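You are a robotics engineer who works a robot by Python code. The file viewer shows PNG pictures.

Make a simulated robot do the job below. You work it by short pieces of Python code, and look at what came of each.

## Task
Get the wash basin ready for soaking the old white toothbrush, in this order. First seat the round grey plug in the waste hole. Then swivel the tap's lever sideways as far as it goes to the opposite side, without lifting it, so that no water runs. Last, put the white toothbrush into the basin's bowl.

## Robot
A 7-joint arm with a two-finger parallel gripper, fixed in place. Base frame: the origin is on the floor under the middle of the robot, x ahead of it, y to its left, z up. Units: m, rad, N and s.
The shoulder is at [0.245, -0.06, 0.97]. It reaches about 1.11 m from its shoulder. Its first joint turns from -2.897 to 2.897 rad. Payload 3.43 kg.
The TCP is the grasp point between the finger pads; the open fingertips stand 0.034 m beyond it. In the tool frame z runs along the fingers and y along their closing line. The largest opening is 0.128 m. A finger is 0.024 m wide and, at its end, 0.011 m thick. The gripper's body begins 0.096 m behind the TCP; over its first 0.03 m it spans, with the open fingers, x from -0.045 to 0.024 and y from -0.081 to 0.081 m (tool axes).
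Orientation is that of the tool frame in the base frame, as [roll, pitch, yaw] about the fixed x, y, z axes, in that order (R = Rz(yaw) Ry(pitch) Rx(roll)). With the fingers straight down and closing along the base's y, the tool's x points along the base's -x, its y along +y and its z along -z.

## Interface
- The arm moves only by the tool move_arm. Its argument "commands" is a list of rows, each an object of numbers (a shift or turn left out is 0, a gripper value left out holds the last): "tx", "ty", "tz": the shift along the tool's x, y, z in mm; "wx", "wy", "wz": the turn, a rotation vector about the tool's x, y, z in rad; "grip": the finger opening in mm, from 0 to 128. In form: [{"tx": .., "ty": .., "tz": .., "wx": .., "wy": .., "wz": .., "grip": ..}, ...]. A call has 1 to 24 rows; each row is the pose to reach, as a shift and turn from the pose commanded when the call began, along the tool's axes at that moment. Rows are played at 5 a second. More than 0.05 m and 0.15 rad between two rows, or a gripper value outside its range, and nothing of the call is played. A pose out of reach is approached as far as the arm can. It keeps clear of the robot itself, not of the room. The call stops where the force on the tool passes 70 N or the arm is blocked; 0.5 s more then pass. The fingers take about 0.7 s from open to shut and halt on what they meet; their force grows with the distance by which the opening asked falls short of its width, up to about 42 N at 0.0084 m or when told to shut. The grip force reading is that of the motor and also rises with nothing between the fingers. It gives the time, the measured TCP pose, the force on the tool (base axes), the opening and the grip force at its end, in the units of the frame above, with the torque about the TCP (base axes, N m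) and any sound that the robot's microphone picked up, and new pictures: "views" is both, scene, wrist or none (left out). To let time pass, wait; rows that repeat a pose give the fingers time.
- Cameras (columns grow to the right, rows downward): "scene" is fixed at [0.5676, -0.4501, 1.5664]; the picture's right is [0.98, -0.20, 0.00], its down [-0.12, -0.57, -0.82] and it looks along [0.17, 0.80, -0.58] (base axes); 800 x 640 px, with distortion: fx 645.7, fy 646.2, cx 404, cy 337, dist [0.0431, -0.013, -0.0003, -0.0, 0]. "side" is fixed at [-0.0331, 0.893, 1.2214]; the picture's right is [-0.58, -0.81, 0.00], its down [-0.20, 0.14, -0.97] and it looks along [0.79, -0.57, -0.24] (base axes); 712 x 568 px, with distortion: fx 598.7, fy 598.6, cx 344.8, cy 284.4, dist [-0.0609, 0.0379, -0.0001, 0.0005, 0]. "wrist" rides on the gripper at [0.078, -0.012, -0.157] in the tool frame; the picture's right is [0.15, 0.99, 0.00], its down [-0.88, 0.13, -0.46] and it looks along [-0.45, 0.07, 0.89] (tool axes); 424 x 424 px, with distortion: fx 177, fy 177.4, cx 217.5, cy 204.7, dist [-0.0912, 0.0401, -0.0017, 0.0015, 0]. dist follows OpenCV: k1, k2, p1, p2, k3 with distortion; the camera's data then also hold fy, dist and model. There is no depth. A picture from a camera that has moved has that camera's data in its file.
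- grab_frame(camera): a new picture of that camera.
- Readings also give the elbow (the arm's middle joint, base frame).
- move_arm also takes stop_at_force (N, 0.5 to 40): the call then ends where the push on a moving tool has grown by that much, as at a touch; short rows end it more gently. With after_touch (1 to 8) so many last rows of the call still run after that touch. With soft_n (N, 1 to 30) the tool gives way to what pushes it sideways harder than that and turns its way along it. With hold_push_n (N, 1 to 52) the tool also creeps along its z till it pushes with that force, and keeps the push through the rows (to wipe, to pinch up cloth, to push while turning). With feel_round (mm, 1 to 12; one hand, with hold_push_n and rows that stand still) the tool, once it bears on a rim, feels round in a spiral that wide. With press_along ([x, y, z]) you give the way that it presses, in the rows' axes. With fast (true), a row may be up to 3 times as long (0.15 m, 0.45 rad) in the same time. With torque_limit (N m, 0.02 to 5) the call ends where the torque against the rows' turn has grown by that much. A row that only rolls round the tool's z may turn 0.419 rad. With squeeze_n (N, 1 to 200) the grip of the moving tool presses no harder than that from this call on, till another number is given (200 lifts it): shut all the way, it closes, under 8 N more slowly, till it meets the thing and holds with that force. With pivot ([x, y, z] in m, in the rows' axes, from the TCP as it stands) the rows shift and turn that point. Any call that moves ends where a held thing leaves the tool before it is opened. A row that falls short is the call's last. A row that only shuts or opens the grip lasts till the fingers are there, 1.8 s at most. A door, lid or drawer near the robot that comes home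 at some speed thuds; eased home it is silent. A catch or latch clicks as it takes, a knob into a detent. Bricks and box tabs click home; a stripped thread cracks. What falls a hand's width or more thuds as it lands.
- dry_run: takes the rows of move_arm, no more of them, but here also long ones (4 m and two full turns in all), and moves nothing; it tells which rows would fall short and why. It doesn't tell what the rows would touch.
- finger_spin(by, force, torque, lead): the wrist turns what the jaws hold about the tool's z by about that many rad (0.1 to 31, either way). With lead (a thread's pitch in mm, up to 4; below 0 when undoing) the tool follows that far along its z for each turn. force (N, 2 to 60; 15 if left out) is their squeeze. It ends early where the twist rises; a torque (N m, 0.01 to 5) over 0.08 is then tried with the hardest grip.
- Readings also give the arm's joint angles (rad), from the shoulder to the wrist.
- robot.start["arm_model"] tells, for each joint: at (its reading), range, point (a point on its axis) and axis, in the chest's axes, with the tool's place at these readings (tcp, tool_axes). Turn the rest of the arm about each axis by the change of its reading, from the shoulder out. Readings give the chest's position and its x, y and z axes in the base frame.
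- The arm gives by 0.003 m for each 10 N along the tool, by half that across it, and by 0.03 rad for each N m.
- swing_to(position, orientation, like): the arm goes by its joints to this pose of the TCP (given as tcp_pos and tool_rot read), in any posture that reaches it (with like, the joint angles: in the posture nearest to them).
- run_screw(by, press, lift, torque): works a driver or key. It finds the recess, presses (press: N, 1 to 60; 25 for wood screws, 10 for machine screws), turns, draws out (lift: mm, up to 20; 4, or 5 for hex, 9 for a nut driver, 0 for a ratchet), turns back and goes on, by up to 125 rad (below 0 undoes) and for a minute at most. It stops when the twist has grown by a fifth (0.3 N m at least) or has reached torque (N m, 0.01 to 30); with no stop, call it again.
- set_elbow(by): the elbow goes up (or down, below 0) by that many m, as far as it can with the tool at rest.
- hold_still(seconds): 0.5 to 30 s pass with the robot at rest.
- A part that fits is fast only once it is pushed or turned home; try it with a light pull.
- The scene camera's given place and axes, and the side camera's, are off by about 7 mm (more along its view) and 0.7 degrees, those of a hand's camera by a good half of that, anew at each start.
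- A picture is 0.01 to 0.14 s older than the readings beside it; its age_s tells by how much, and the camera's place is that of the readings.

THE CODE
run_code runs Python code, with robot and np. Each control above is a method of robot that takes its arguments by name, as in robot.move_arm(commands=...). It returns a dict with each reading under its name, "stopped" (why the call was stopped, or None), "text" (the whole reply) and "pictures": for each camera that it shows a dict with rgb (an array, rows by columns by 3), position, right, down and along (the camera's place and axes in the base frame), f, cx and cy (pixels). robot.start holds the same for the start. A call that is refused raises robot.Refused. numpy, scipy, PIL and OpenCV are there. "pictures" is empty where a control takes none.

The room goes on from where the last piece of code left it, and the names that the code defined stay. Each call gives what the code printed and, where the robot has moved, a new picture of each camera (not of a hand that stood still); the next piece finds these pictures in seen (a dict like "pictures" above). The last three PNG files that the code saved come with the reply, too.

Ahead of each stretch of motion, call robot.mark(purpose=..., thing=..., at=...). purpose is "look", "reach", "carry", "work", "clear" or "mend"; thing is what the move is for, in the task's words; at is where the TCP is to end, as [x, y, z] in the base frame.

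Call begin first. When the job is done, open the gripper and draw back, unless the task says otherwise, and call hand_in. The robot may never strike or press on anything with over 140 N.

Request:
begin()

```text
The code runs in /workdir/runs/start0.
time_s: 0.0
tcp_pos: [0.4403, 0.2338, 1.2107]
tool_rot: [-3.14, 0.0, 3.141]
force: [0.5, 0.7, -0.2]
ft_torque: [-0.04, 0.0, 0.04]
grip_width: 0.128
finger_force: 0.0
joint angles: [-1.018, -0.222, 0.059, 1.784, 0.236, 1.573, 0.84]
elbow: [0.2118, -0.1123, 1.4256]
chest position: [0.2589, -0.0002, 0.9665]
chest axes: [[0.9999, -0.0002, -0.0136], [0.0002, 1.0, 0.0], [0.0136, 0.0, 0.9999]]
at 0 s; pictures: scene, wrist, side
```

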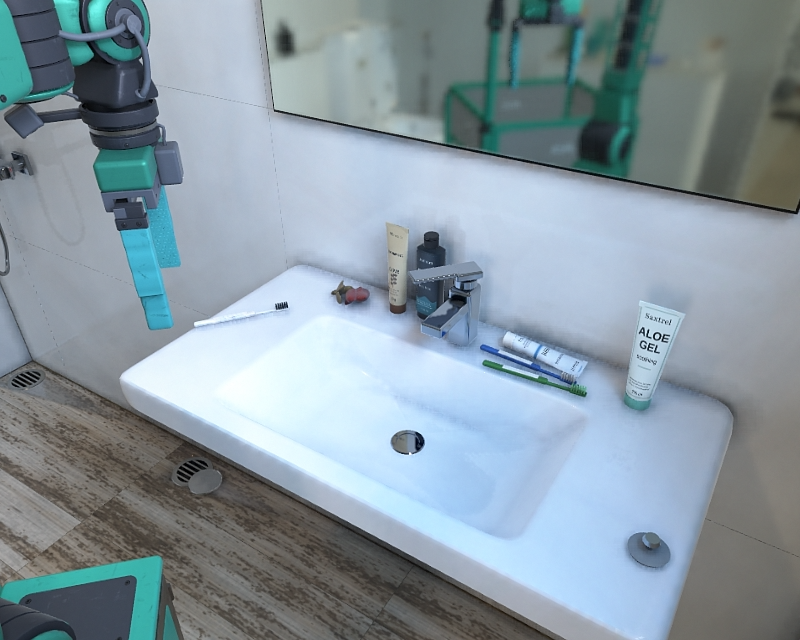

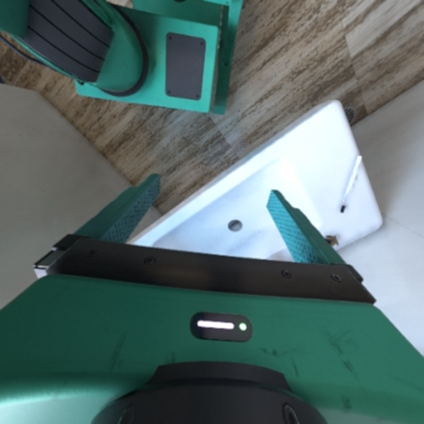

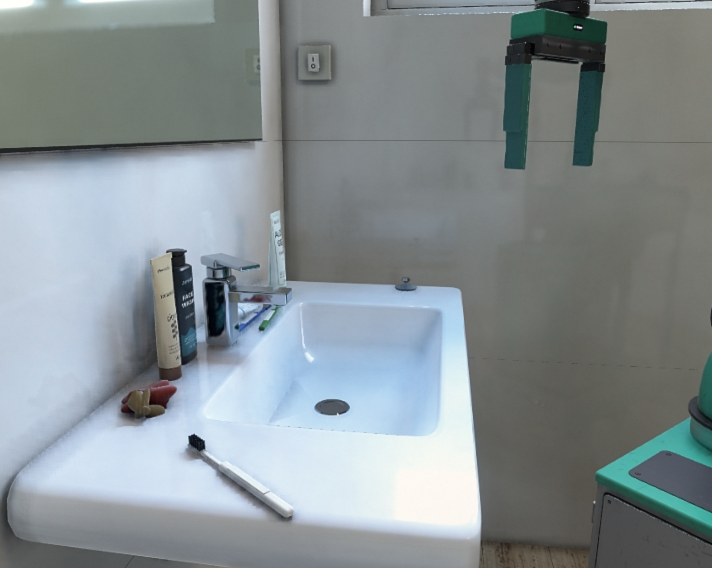

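```python
import cv2, json
from PIL import Image
s=robot.start
print(s.keys())
for k,v in s.items():
    if k not in('pictures',): print(k, v)
for n,p in s['pictures'].items():
    print(n,{k:(v if k!='rgb' else v.shape) for k,v in p.items()})
def crop(p,box,sc,name):
    im=Image.fromarray(p['rgb'] if isinstance(p,dict) else p).crop(box)
    im=im.resize((im.width*sc,im.height*sc),Image.BICUBIC); im.save(name)
P=s['pictures']
crop(P['scene'],(370,210,530,370),6,'a.png')
crop(P['side'],(150,220,310,380),6,'b.png')
crop(P['scene'],(610,510,690,590),10,'c.png')
```

```text
dict_keys(['stopped', 'text', 'time_s', 'tcp_pos', 'tool_rot', 'force', 'ft_torque', 'grip_width', 'finger_force', 'joint angles', 'elbow', 'chest position', 'chest axes', 'pictures', 'arm_model'])
stopped None
text time_s: 0.0
tcp_pos: [0.4403, 0.2338, 1.2107]
tool_rot: [-3.14, 0.0, 3.141]
force: [0.5, 0.7, -0.2]
ft_torque: [-0.04, 0.0, 0.04]
grip_width: 0.128
finger_force: 0.0
joint angles: [-1.018, -0.222, 0.059, 1.784, 0.236, 1.573, 0.84]
elbow: [0.2118, -0.1123, 1.4256]
chest position: [0.2589, -0.0002, 0.9665]
chest axes: [[0.9999, -0.0002, -0.0136], [0.0002, 1.0, 0.0], [0.0136, 0.0, 0.9999]]
time_s 0.0
tcp_pos [0.4403, 0.2338, 1.2107]
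tool_rot [-3.14, 0.0, 3.141]
force [0.5, 0.7, -0.2]
ft_torque [-0.04, 0.0, 0.04]
grip_width 0.128
finger_force 0.0
joint angles [-1.018, -0.222, 0.059, 1.784, 0.236, 1.573, 0.84]
elbow [0.2118, -0.1123, 1.4256]
chest position [0.2589, -0.0002, 0.9665]
chest axes [[0.9999, -0.0002, -0.0136], [0.0002, 1.0, 0.0], [0.0136, 0.0, 0.9999]]
arm_model {'at': [-1.01683, -0.22113, 0.05917, 1.78442, 0.23492, 1.57219, 0.84038], 'range': [[-2.86234, 2.86234], [-1.46608, 2.05949], [-2.56563, 2.56563], [0.03491, 2.56563], [-1.46608, 1.46608], [-2.00713, 2.00713], [-3.00197, 3.00197]], 'point': [[-0.0112, -0.06, -0.1465], [-0.0133, -0.06, 0.0035], [-0.0309, -0.0855, 0.1366], [-0.0529, -0.1094, 0.4567], [0.0972, 0.1702, 0.5024], [0.1548, 0.2344, 0.5041], [0.1567, 0.2343, 0.4341]], 'axis': [[0.0136, 0.0, -0.9999], [-0.8504, 0.526, -0.0116], [-0.1287, -0.1865, 0.974], [-0.879, 0.4761, -0.025], [0.0284, 0.0001, -0.9996], [-0.7441, 0.6678, -0.0211], [0.0275, -0.0009, -0.9996]], 'slides': [False, False, False, False, False, False, False], 'tcp': [0.1617, 0.2341, 0.2532], 'tool_axes': [[-0.9996, 0.0007, -0.0275], [0.0007, 1.0, -0.0009], [0.0275, -0.0009, -0.9996]]}
scene {'position': array([ 0.5676, -0.4501,  1.5664]), 'right': array([ 0.9792, -0.2029,  0.    ]), 'down': array([-0.1174, -0.5666, -0.8156]), 'along': array([ 0.1655,  0.7987, -0.5786]), 'f': 645.7, 'cx': 404.0, 'cy': 337.0, 'fy': 646.2, 'dist': array([ 0.0431, -0.013 , -0.0003, -0.    ,  0.    ]), 'model': 'radial', 'age_s': 0.091, 'rgb': (640, 800, 3)}
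wrist {'position': array([0.3614, 0.2221, 1.3682]), 'right': array([-0.1466,  0.9892, -0.001 ]), 'down': array([0.8804, 0.1309, 0.4557]), 'along': array([ 0.451 ,  0.066 , -0.8901]), 'f': 177.0, 'cx': 217.5, 'cy': 204.7, 'fy': 177.4, 'dist': array([-0.0912,  0.0401, -0.0017,  0.0015,  0.    ]), 'model': 'radial', 'age_s': 0.086, 'rgb': (424, 424, 3)}
side {'position': array([-0.0331,  0.893 ,  1.2214]), 'right': array([-0.5831, -0.8124,  0.    ]), 'down': array([-0.1981,  0.1422, -0.9698]), 'along': array([ 0.7879, -0.5655, -0.2439]), 'f': 598.7, 'cx': 344.8, 'cy': 284.4, 'fy': 598.6, 'dist': array([-0.0609,  0.0379, -0.0001,  0.0005,  0.    ]), 'model': 'radial', 'age_s': 0.088, 'rgb': (568, 712, 3)}
at 0 s; pictures: a.png, b.png, c.png
```

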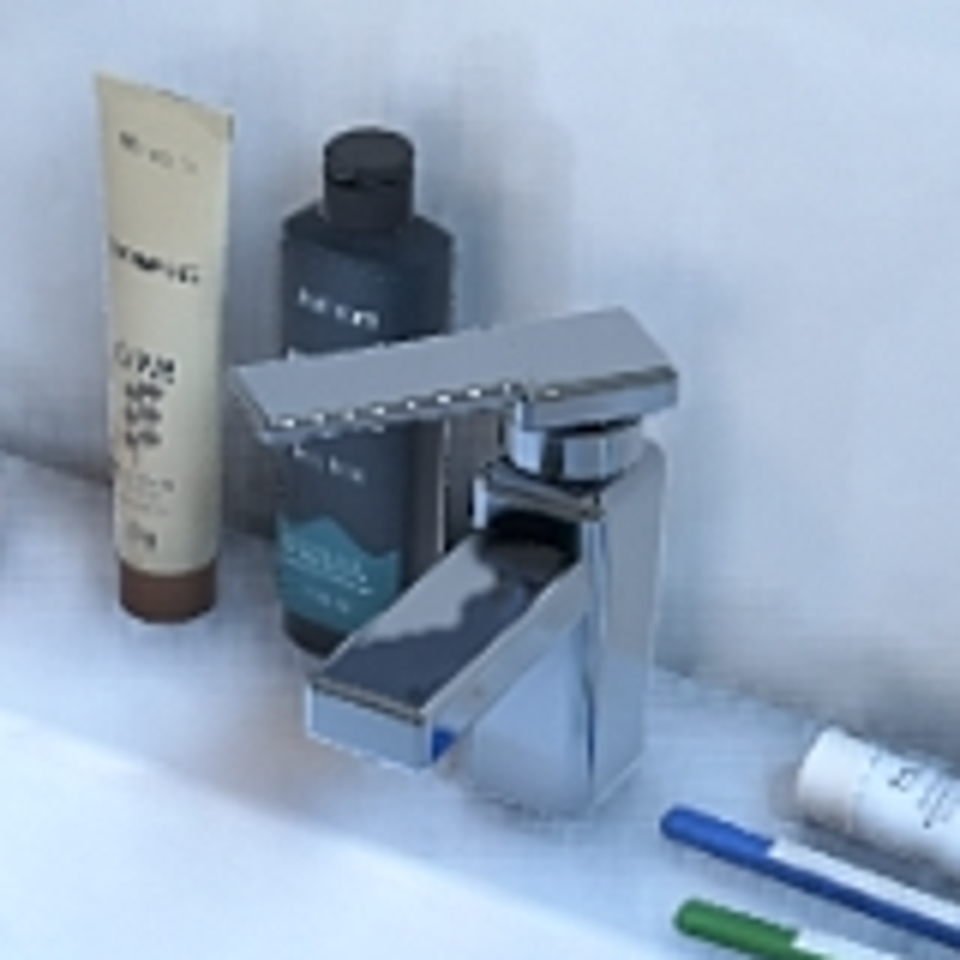

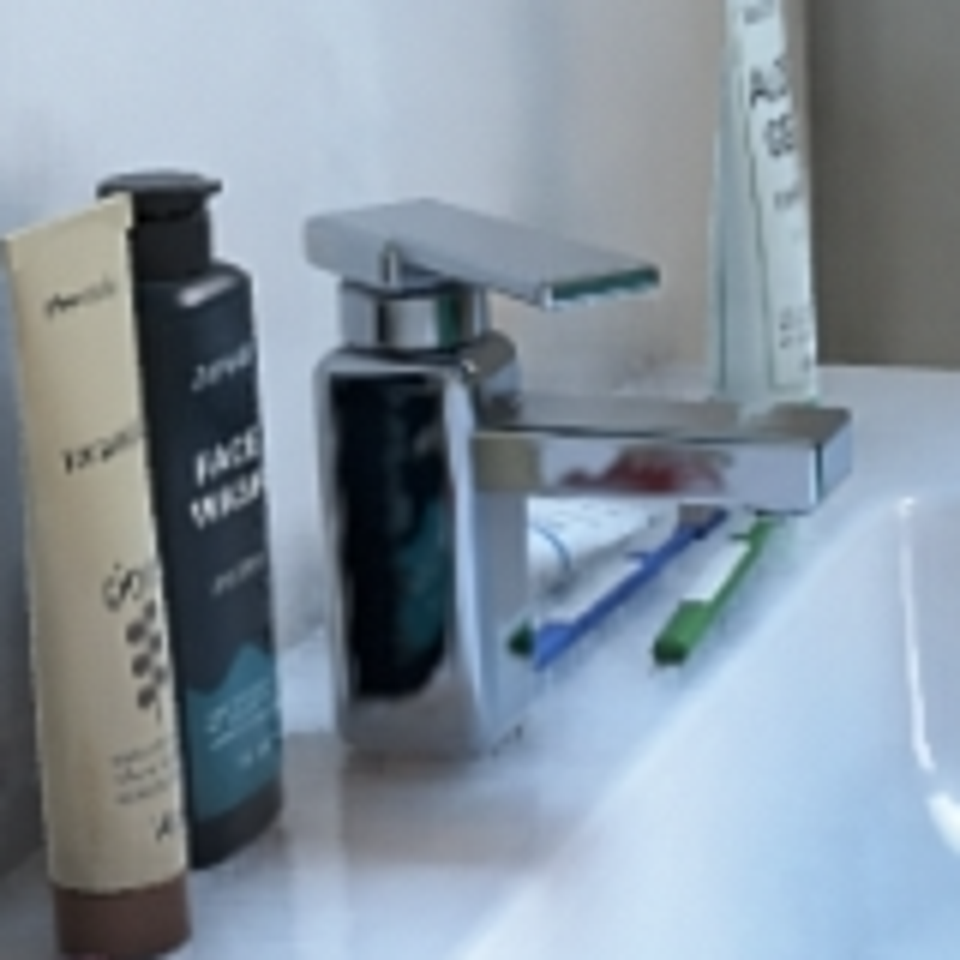

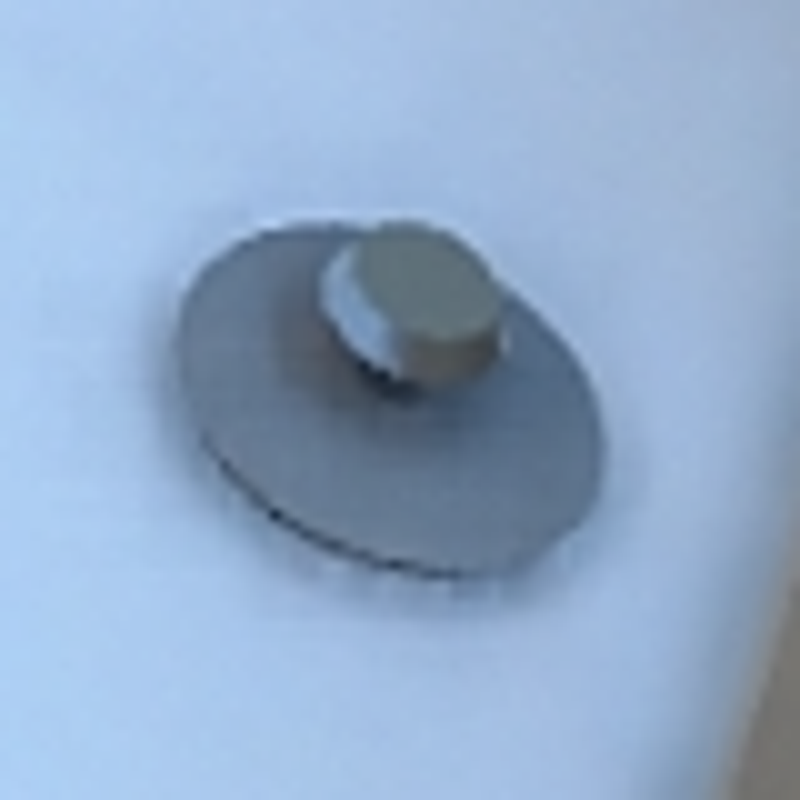

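```python
def avg(cam,n=6):
    fr=[robot.grab_frame(camera=cam) for _ in range(n)]
    ps=[f['pictures'][cam] for f in fr]
    p=dict(ps[-1]); p['rgb']=np.clip(np.mean([q['rgb'].astype(float) for q in ps],0)+.5,0,255).astype(np.uint8)
    return p
S0=avg('scene');D0=avg('side');W0=avg('wrist')
crop(D0,(385,265,425,300),20,'a.png')
crop(D0,(305,385,360,430),16,'b.png')
crop(S0,(380,420,435,465),16,'c.png')
```

```text
at 0 s; pictures: a.png, b.png, c.png
```

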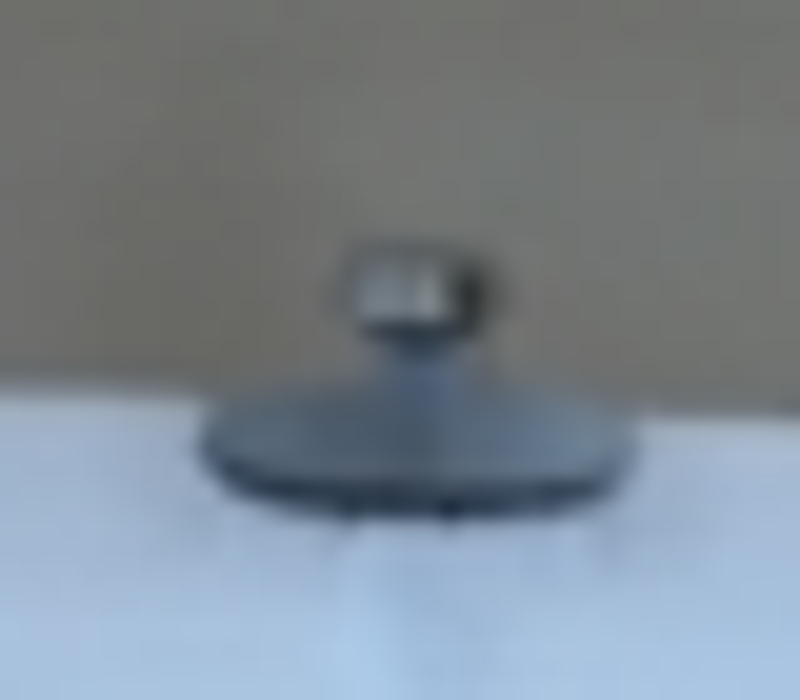

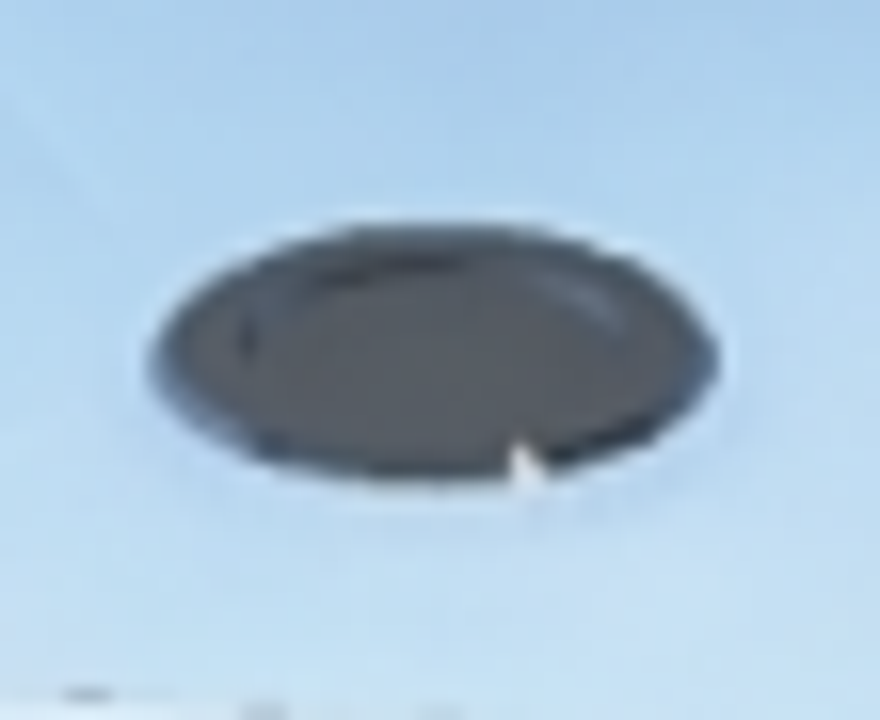

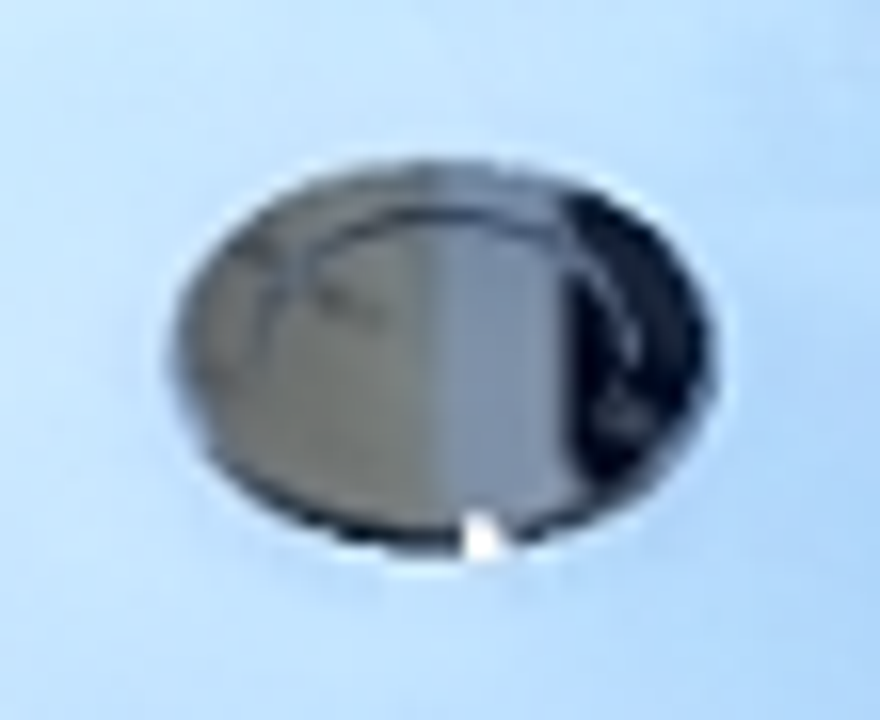

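```python
from scipy.spatial.transform import Rotation as Rot
from scipy.optimize import least_squares
np.set_printoptions(precision=4,suppress=True)
def KD(p): return np.array([[p['f'],0,p['cx']],[0,p['fy'],p['cy']],[0,0,1.]]),np.array(p['dist'],float)
def Rc(p): return np.array([p['right'],p['down'],p['along']],float).T
def ray(p,uv):
    K,D=KD(p); x=cv2.undistortPointsIter(np.array([[uv]],float),K,D,None,None,(3,100,1e-9))[0,0]
    d=Rc(p)@np.array([x[0],x[1],1]); return np.array(p['position'],float),d/np.linalg.norm(d)
def proj(p,X):
    K,D=KD(p); X=np.atleast_2d(np.array(X,float)); Xc=(X-p['position'])@Rc(p)
    return cv2.projectPoints(Xc,np.zeros(3),np.zeros(3),K,D)[0][:,0].squeeze()
def tri(*obs):
    A=np.zeros((3,3));b=np.zeros(3);rs=[]
    for p,uv in obs:
        o,d=ray(p,uv);M=np.eye(3)-np.outer(d,d);A+=M;b+=M@o;rs.append((o,M))
    X=np.linalg.solve(A,b);return X,[round(1e3*np.linalg.norm(M@(X-o)),1) for o,M in rs]
def onz(p,uv,z):
    o,d=ray(p,uv);return o+d*(z-o[2])/d[2]
def c(box,sc,u,v): return (box[0]+u/sc-.5,box[1]+v/sc-.5)
pts={
 'hole':(c((380,420),16,442,355),c((305,385),16,435,352)),
 'knobtop':(c((610,510),10,428,282),c((385,265),20,420,255)),
 'plugdisc':(c((610,510),10,392,398),c((385,265),20,418,440)),
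 'levtipL':(c((370,210),6,232,370),c((150,220),6,548,283)),
 'levtipR':(c((370,210),6,272,428),c((150,220),6,658,266)),
 'levbackL':(c((370,210),6,622,306),c((150,220),6,305,218)),
 'levbackR':(c((370,210),6,678,370),c((150,220),6,428,198)),
 'spoutL':(c((370,210),6,308,682),c((150,220),6,817,447)),
 'spoutR':(c((370,210),6,425,714),c((150,220),6,850,410)),
 'blue':(c((370,210),6,665,820),c((150,220),6,540,655)),
 'green':(c((370,210),6,680,915),c((150,220),6,667,652)),
}
for k,(a,b) in pts.items(): print(k,*tri((S0,a),(D0,b)))
crop(S0,(185,285,305,345),8,'a.png')
crop(D0,(180,420,300,530),8,'b.png')
crop(W0,(200,90,400,270),5,'c.png')
```

```text
hole [0.7443 0.3563 0.7622] [np.float64(7.1), np.float64(7.1)]
knobtop [ 0.9756 -0.0065  0.8981] [np.float64(3.3), np.float64(3.3)]
plugdisc [ 0.9757 -0.007   0.8759] [np.float64(3.3), np.float64(3.3)]
levtipL [0.7744 0.5028 1.0212] [np.float64(6.6), np.float64(6.6)]
levtipR [0.7788 0.4692 1.0207] [np.float64(6.6), np.float64(6.6)]
levbackL [0.895  0.5184 1.0201] [np.float64(6.5), np.float64(6.5)]
levbackR [0.9001 0.479  1.0202] [np.float64(6.8), np.float64(6.8)]
spoutL [0.7797 0.4226 0.9652] [np.float64(6.4), np.float64(6.4)]
spoutR [0.8063 0.3971 0.9669] [np.float64(5.4), np.float64(5.4)]
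blue [0.8982 0.4512 0.8796] [np.float64(6.4), np.float64(6.4)]
green [0.8914 0.412  0.8746] [np.float64(6.9), np.float64(6.9)]
at 0 s; pictures: a.png, b.png, c.png
```

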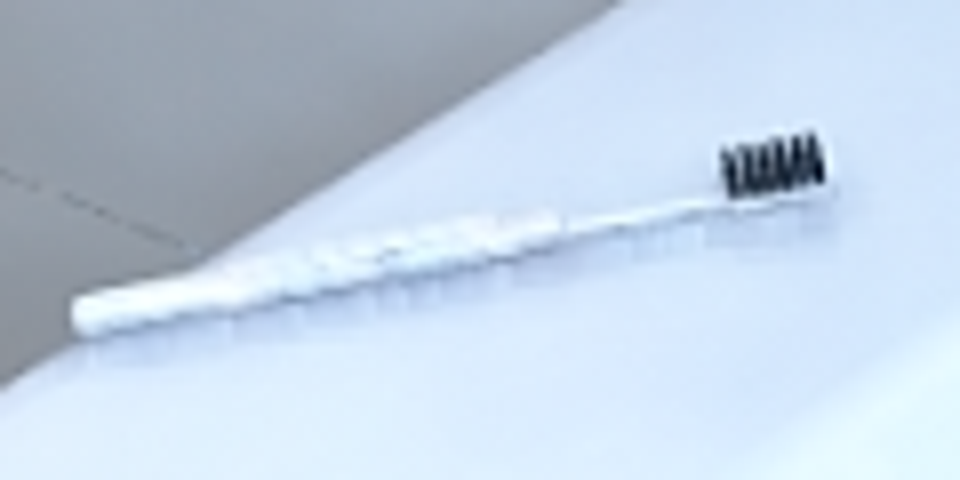

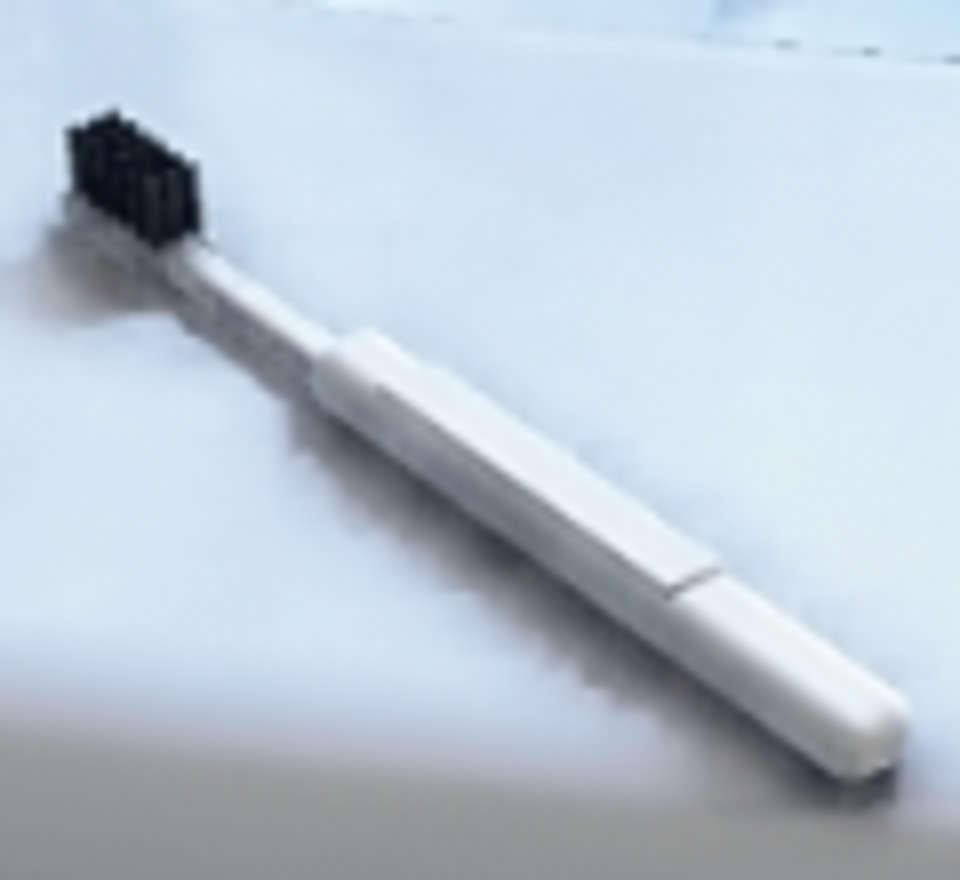

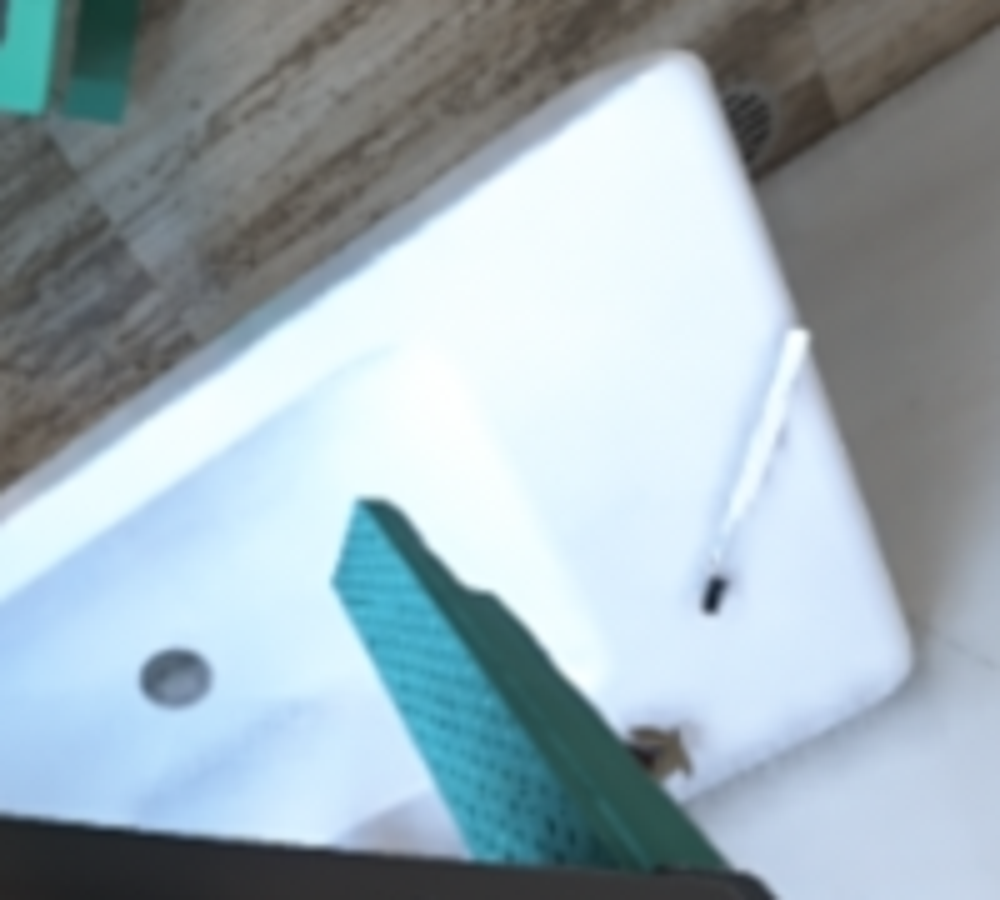

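```python
from PIL import ImageDraw
def Rt(r): return Rot.from_euler('xyz',r['tool_rot']).as_matrix()
def cropm(p,box,sc,name,X=(),col='red'):
    im=Image.fromarray(p['rgb']).crop(box); im=im.resize((im.width*sc,im.height*sc),Image.BICUBIC)
    d=ImageDraw.Draw(im)
    for x in X:
        u,v=proj(p,x); u=(u+.5-box[0])*sc; v=(v+.5-box[1])*sc
        d.ellipse([u-2,v-2,u+2,v+2],fill=col)
    im.save(name)
T0=np.array(s['tcp_pos']);R0=Rt(s)
tips=[T0+R0@np.array([x,y,.034]) for x in(-.012,.012) for y in(-.075,-.064,.064,.075)]
cropm(S0,(110,220,200,340),8,'a.png',tips)
cropm(D0,(490,100,610,180),8,'b.png',tips)
cropm(W0,(120,160,320,250),5,'c.png',tips)
```

```text
at 0 s; pictures: a.png, b.png, c.png
```

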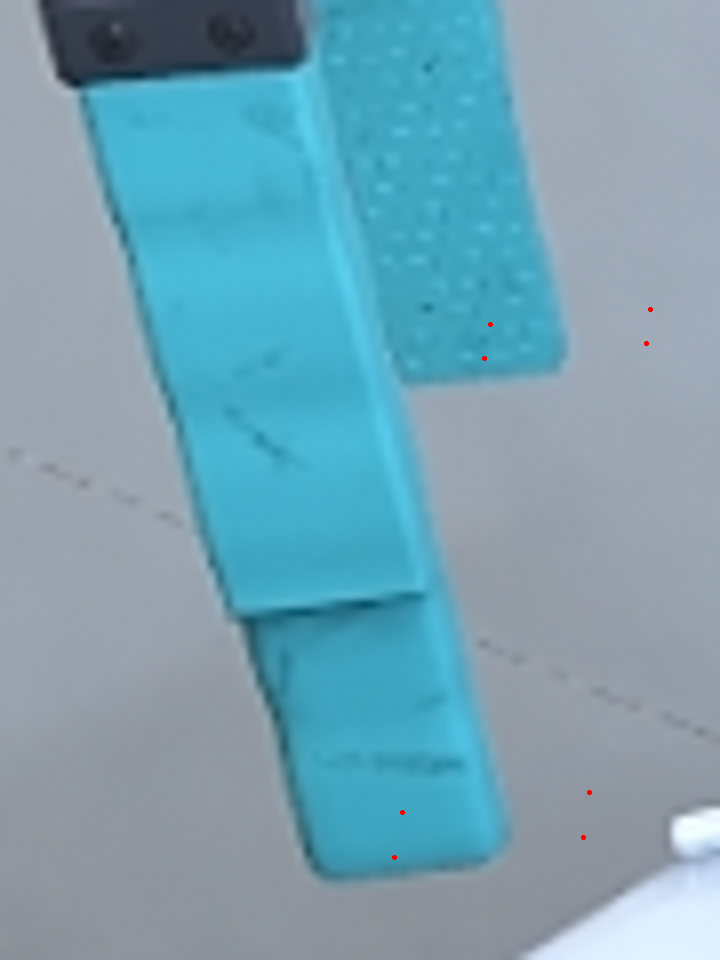

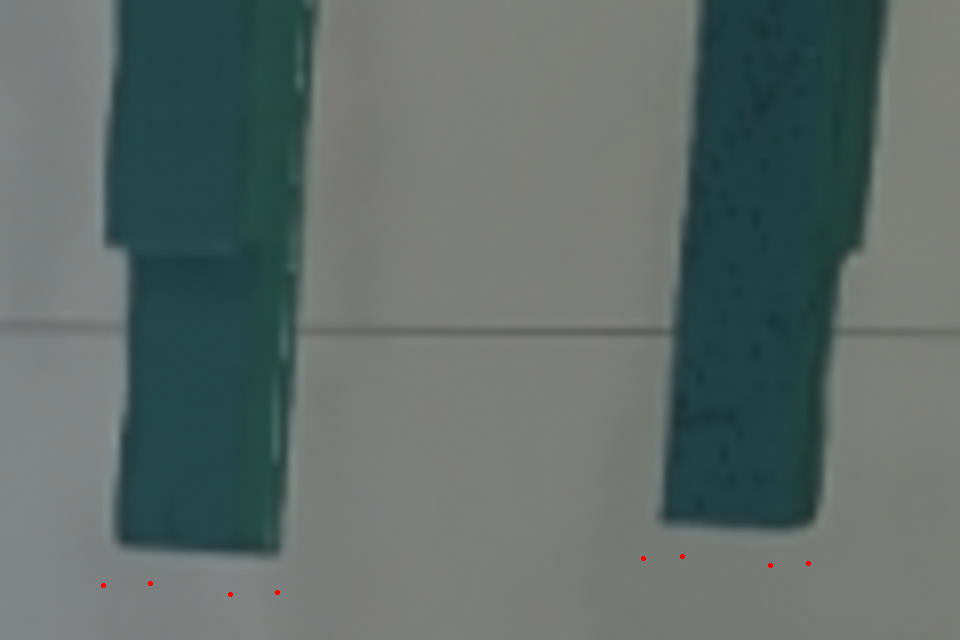

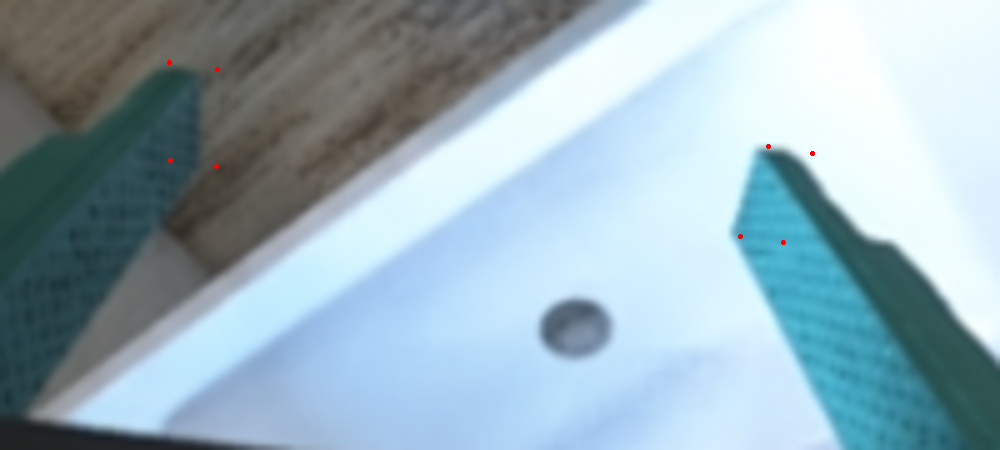

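```python
def corr(p,q):
    p=dict(p);R=Rc(p);U,_,Vt=np.linalg.svd(R);R=U@Vt
    p['position']=np.array(p['position'])+R@q[:3]; R2=R@Rot.from_rotvec(q[3:]).as_matrix()
    p['right'],p['down'],p['along']=R2.T; return p
OBS=[] # (cam,pic,name or xyz,uv,sigma)
for k,(a,b) in pts.items():
    sg={'hole':.3,'blue':1,'green':1}.get(k,.6)
    OBS+= [('scene',S0,k,a,sg),('side',D0,k,b,sg)]
OBS+=[('wrist',W0,'hole',c((200,90),5,176,678),.3),
 ('wrist',W0,'bristle',c((200,90),5,714,594),.5),('scene',S0,'bristle',c((185,285),8,773,166),.5),('side',D0,'bristle',c((180,420),8,134,180),.6),
 ('wrist',W0,'tbend',c((200,90),5,800,331),.7),('scene',S0,'tbend',c((185,285),8,76,318),.6),('side',D0,'tbend',c((180,420),8,876,748),.8)]
def tp(x,y): return T0+R0@np.array([-x,y,.034])
for X,uv in [(tp(.012,.064),(570,372)),(tp(-.012,-.075),(314,884)),(tp(.012,-.075),(505,864))]: OBS.append(('scene',S0,X,c((110,220),8,*uv),.8))
for X,uv in [(tp(.012,.075),(116,545)),(tp(-.012,.064),(281,553)),(tp(.012,-.064),(660,522)),(tp(-.012,-.075),(815,526))]: OBS.append(('side',D0,X,c((490,100),8,*uv),.9))
for X,uv in [(tp(-.012,.064),(757,149)),(tp(.012,.064),(731,233)),(tp(-.012,-.064),(203,72)),(tp(.012,-.064),(200,165))]: OBS.append(('wrist',W0,X,c((120,160),5,*uv),.8))
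CAMS=['scene','side','wrist']
def BA(OBS,extra=None,verbose=True):
    names=sorted({o[2] for o in OBS if isinstance(o[2],str)})
    X0=[tri(*[(o[1],o[3]) for o in OBS if isinstance(o[2],str) and o[2]==n])[0] for n in names]
    sig=np.array([.004,.004,.007,.007,.007,.007]*2+[.0025,.0025,.004,.004,.004,.004])
    def f(x):
        Q=dict(zip(CAMS,x[:18].reshape(3,6)));X=dict(zip(names,x[18:].reshape(-1,3)))
        r=[x[:18]/sig];cache={}
        for cam,p,n,uv,sg in OBS:
            if id(p) not in cache: cache[id(p)]=corr(p,Q[cam])
            r.append((proj(cache[id(p)],X[n] if isinstance(n,str) else n)-uv)/sg)
        if extra: r.append(np.array(extra(X)))
        return np.concatenate(r)
    R=least_squares(f,np.r_[np.zeros(18),np.ravel(X0)],x_scale=.001)
    C=np.sqrt(np.diag(np.linalg.inv(R.jac.T@R.jac)))
    Q=dict(zip(CAMS,R.x[:18].reshape(3,6)));X=dict(zip(names,R.x[18:].reshape(-1,3)))
    if verbose:
        print('cost',R.cost,len(R.fun)-len(R.x));print(Q)
        for i,n in enumerate(names): print(n,X[n],(C[18+3*i:21+3*i]*1e3).round(1))
        for i,o in enumerate(OBS):
            e=R.fun[18+2*i:20+2*i]
            if np.abs(e).max()>2: print('big',o[0],o[2],e)
    return Q,X
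ex=lambda X:[(X['levtipL'][2]-X['levtipR'][2])/.0005,(X['levbackL'][2]-X['levbackR'][2])/.0005,(X['spoutL'][2]-X['spoutR'][2])/.0005,(X['tbend'][2]-X['green'][2])/.002,(X['tbend'][2]-X['blue'][2])/.002]
Q,X=BA(OBS,ex)
```

```text
cost 11.398490203153068 46
{'scene': array([ 0.0031,  0.0015, -0.0014,  0.0034,  0.0097,  0.0107]), 'side': array([ 0.0026,  0.0027,  0.0019, -0.0051, -0.0032, -0.0049]), 'wrist': array([0.0023, 0.0002, 0.001 , 0.0015, 0.0035, 0.0014])}
blue [0.9116 0.4505 0.8703] [3.6 2.8 2.7]
bristle [0.5653 0.6714 0.8728] [1.9 2.6 2.5]
green [0.9035 0.4108 0.8672] [3.5 2.7 2.7]
hole [0.7529 0.3563 0.7553] [2.4 1.8 2.9]
knobtop [ 0.9852 -0.009   0.889 ] [3.9 2.4 2.9]
levbackL [0.9098 0.5168 1.0138] [3.1 2.6 2.1]
levbackR [0.9144 0.4772 1.0138] [3.1 2.5 2. ]
levtipL [0.7875 0.501  1.0158] [2.5 2.3 1.8]
levtipR [0.7913 0.4674 1.0157] [2.4 2.2 1.8]
plugdisc [ 0.9851 -0.0095  0.8667] [4.  2.4 3. ]
spoutL [0.7909 0.4211 0.96  ] [2.5 2.1 2. ]
spoutR [0.8179 0.3957 0.9602] [2.6 2.1 2. ]
tbend [0.3973 0.647  0.8676] [1.6 2.4 2.4]
at 0 s; pictures: none, as the robot has not moved
```

```python
S=corr(S0,Q['scene']);D=corr(D0,Q['side']);W=corr(W0,Q['wrist'])
def top(p,z,x0,x1,y0,y1,res,name,grid=.05,marks=()):
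    xs=np.arange(x0,x1,res);ys=np.arange(y1,y0,-res)
    G=np.stack([*np.meshgrid(xs,ys),np.full((len(ys),len(xs)),z)],-1).reshape(-1,3)
    Xc=(G-p['position'])@Rc(p);x=Xc[:,0]/Xc[:,2];y=Xc[:,1]/Xc[:,2];r2=x*x+y*y;k1,k2,p1,p2,k3=p['dist']
    f=1+k1*r2+k2*r2**2;u=(x*f+2*p1*x*y+p2*(r2+2*x*x))*p['f']+p['cx'];v=(y*f+p1*(r2+2*y*y)+2*p2*x*y)*p['fy']+p['cy']
    im=cv2.remap(p['rgb'],u.reshape(len(ys),-1).astype('f4'),v.reshape(len(ys),-1).astype('f4'),cv2.INTER_CUBIC)
    im=Image.fromarray(im);d=ImageDraw.Draw(im,'RGBA')
    if grid:
        for gx in np.arange(np.ceil(x0/grid)*grid,x1,grid): d.line([(gx-x0)/res,0,(gx-x0)/res,im.height],fill=(255,0,0,70));d.text(((gx-x0)/res+2,2),'%.3f'%gx,fill='red')
        for gy in np.arange(np.ceil(y0/grid)*grid,y1,grid): d.line([0,(y1-gy)/res,im.width,(y1-gy)/res],fill=(255,0,0,70));d.text((2,(y1-gy)/res+2),'%.3f'%gy,fill='red')
    for m in marks:
        u,v=(m[0]-x0)/res,(y1-m[1])/res;r=m[2]/res if len(m)>2 else 2;d.ellipse([u-r,v-r,u+r,v+r],outline='yellow')
    im.save(name)
top(S,.862,.2,1.3,-.15,.9,.001,'a.png')
top(S,1.015,.74,.98,.38,.6,.00025,'b.png',.02)
top(S,.7553,.70,.81,.30,.41,.000125,'c.png',.01)
```

```text
at 0 s; pictures: a.png, b.png, c.png
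```

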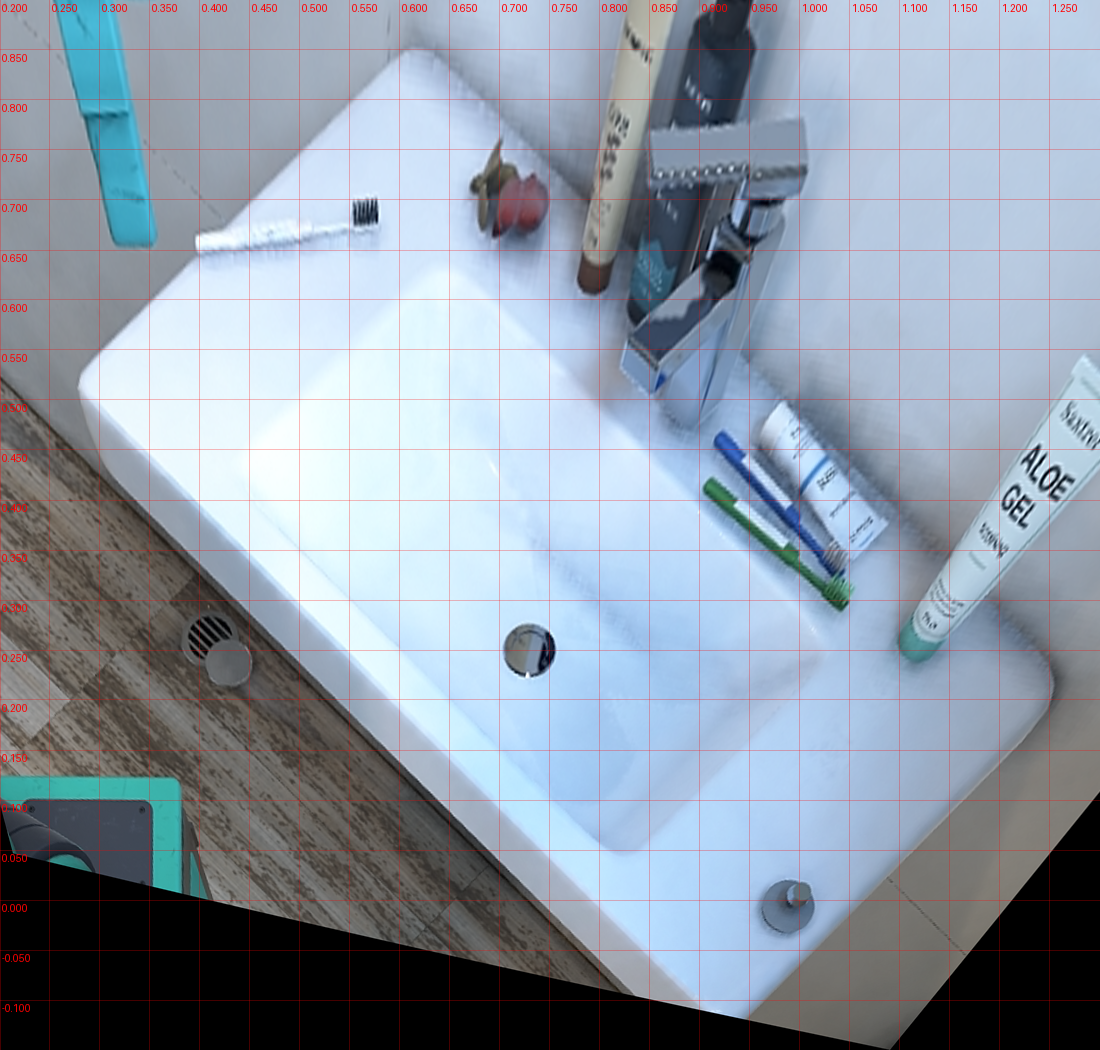

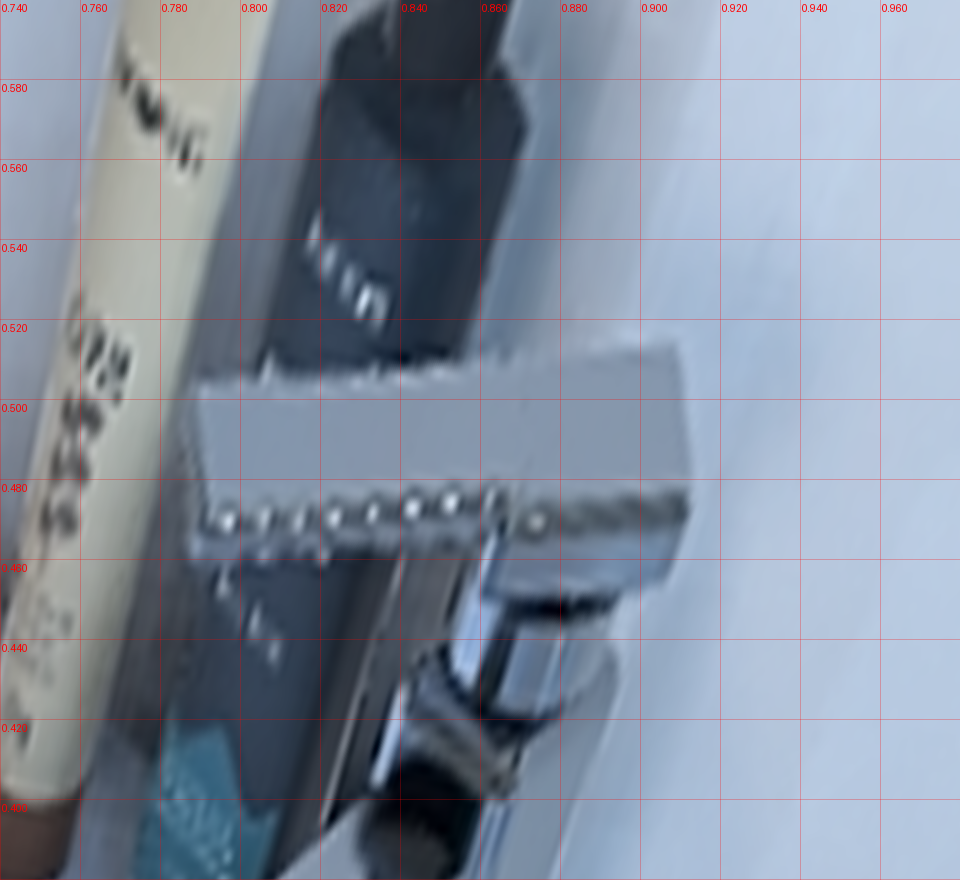

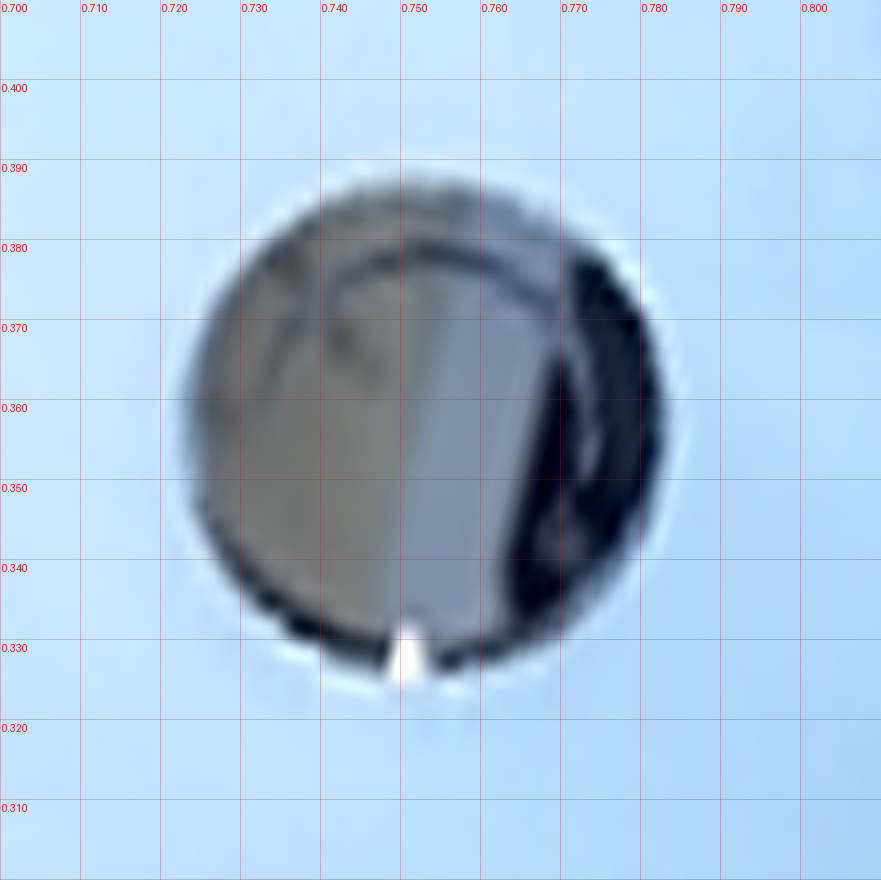

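```python
body=[T0+R0@np.array([x,y,z]) for x in(-.045,.024) for y in(-.081,.081) for z in(-.096,-.126)]
axis=[T0+R0@np.array([x,0,z]) for z in np.arange(-.30,0,.02) for x in (0,-.05,-.07)]
cropm(S,(0,0,240,260),4,'a.png',axis)
cropm(D,(470,0,650,110),5,'b.png',body)
top(S,.8667,.94,1.03,-.05,.04,.0001,'c.png',.01)
print(tri((S,(399,226)),(D,(160,256))), tri((S,(431,235)),(D,(176,250))), tri((S,(661,307)),(D,(275,212))))
```

```text
(array([0.7976, 0.6216, 1.0446]), [np.float64(0.5), np.float64(0.5)]) (array([0.8481, 0.5799, 1.0406]), [np.float64(0.4), np.float64(0.4)]) (array([1.1164, 0.2586, 1.0463]), [np.float64(0.3), np.float64(0.3)])
at 0 s; pictures: a.png, b.png, c.png
```

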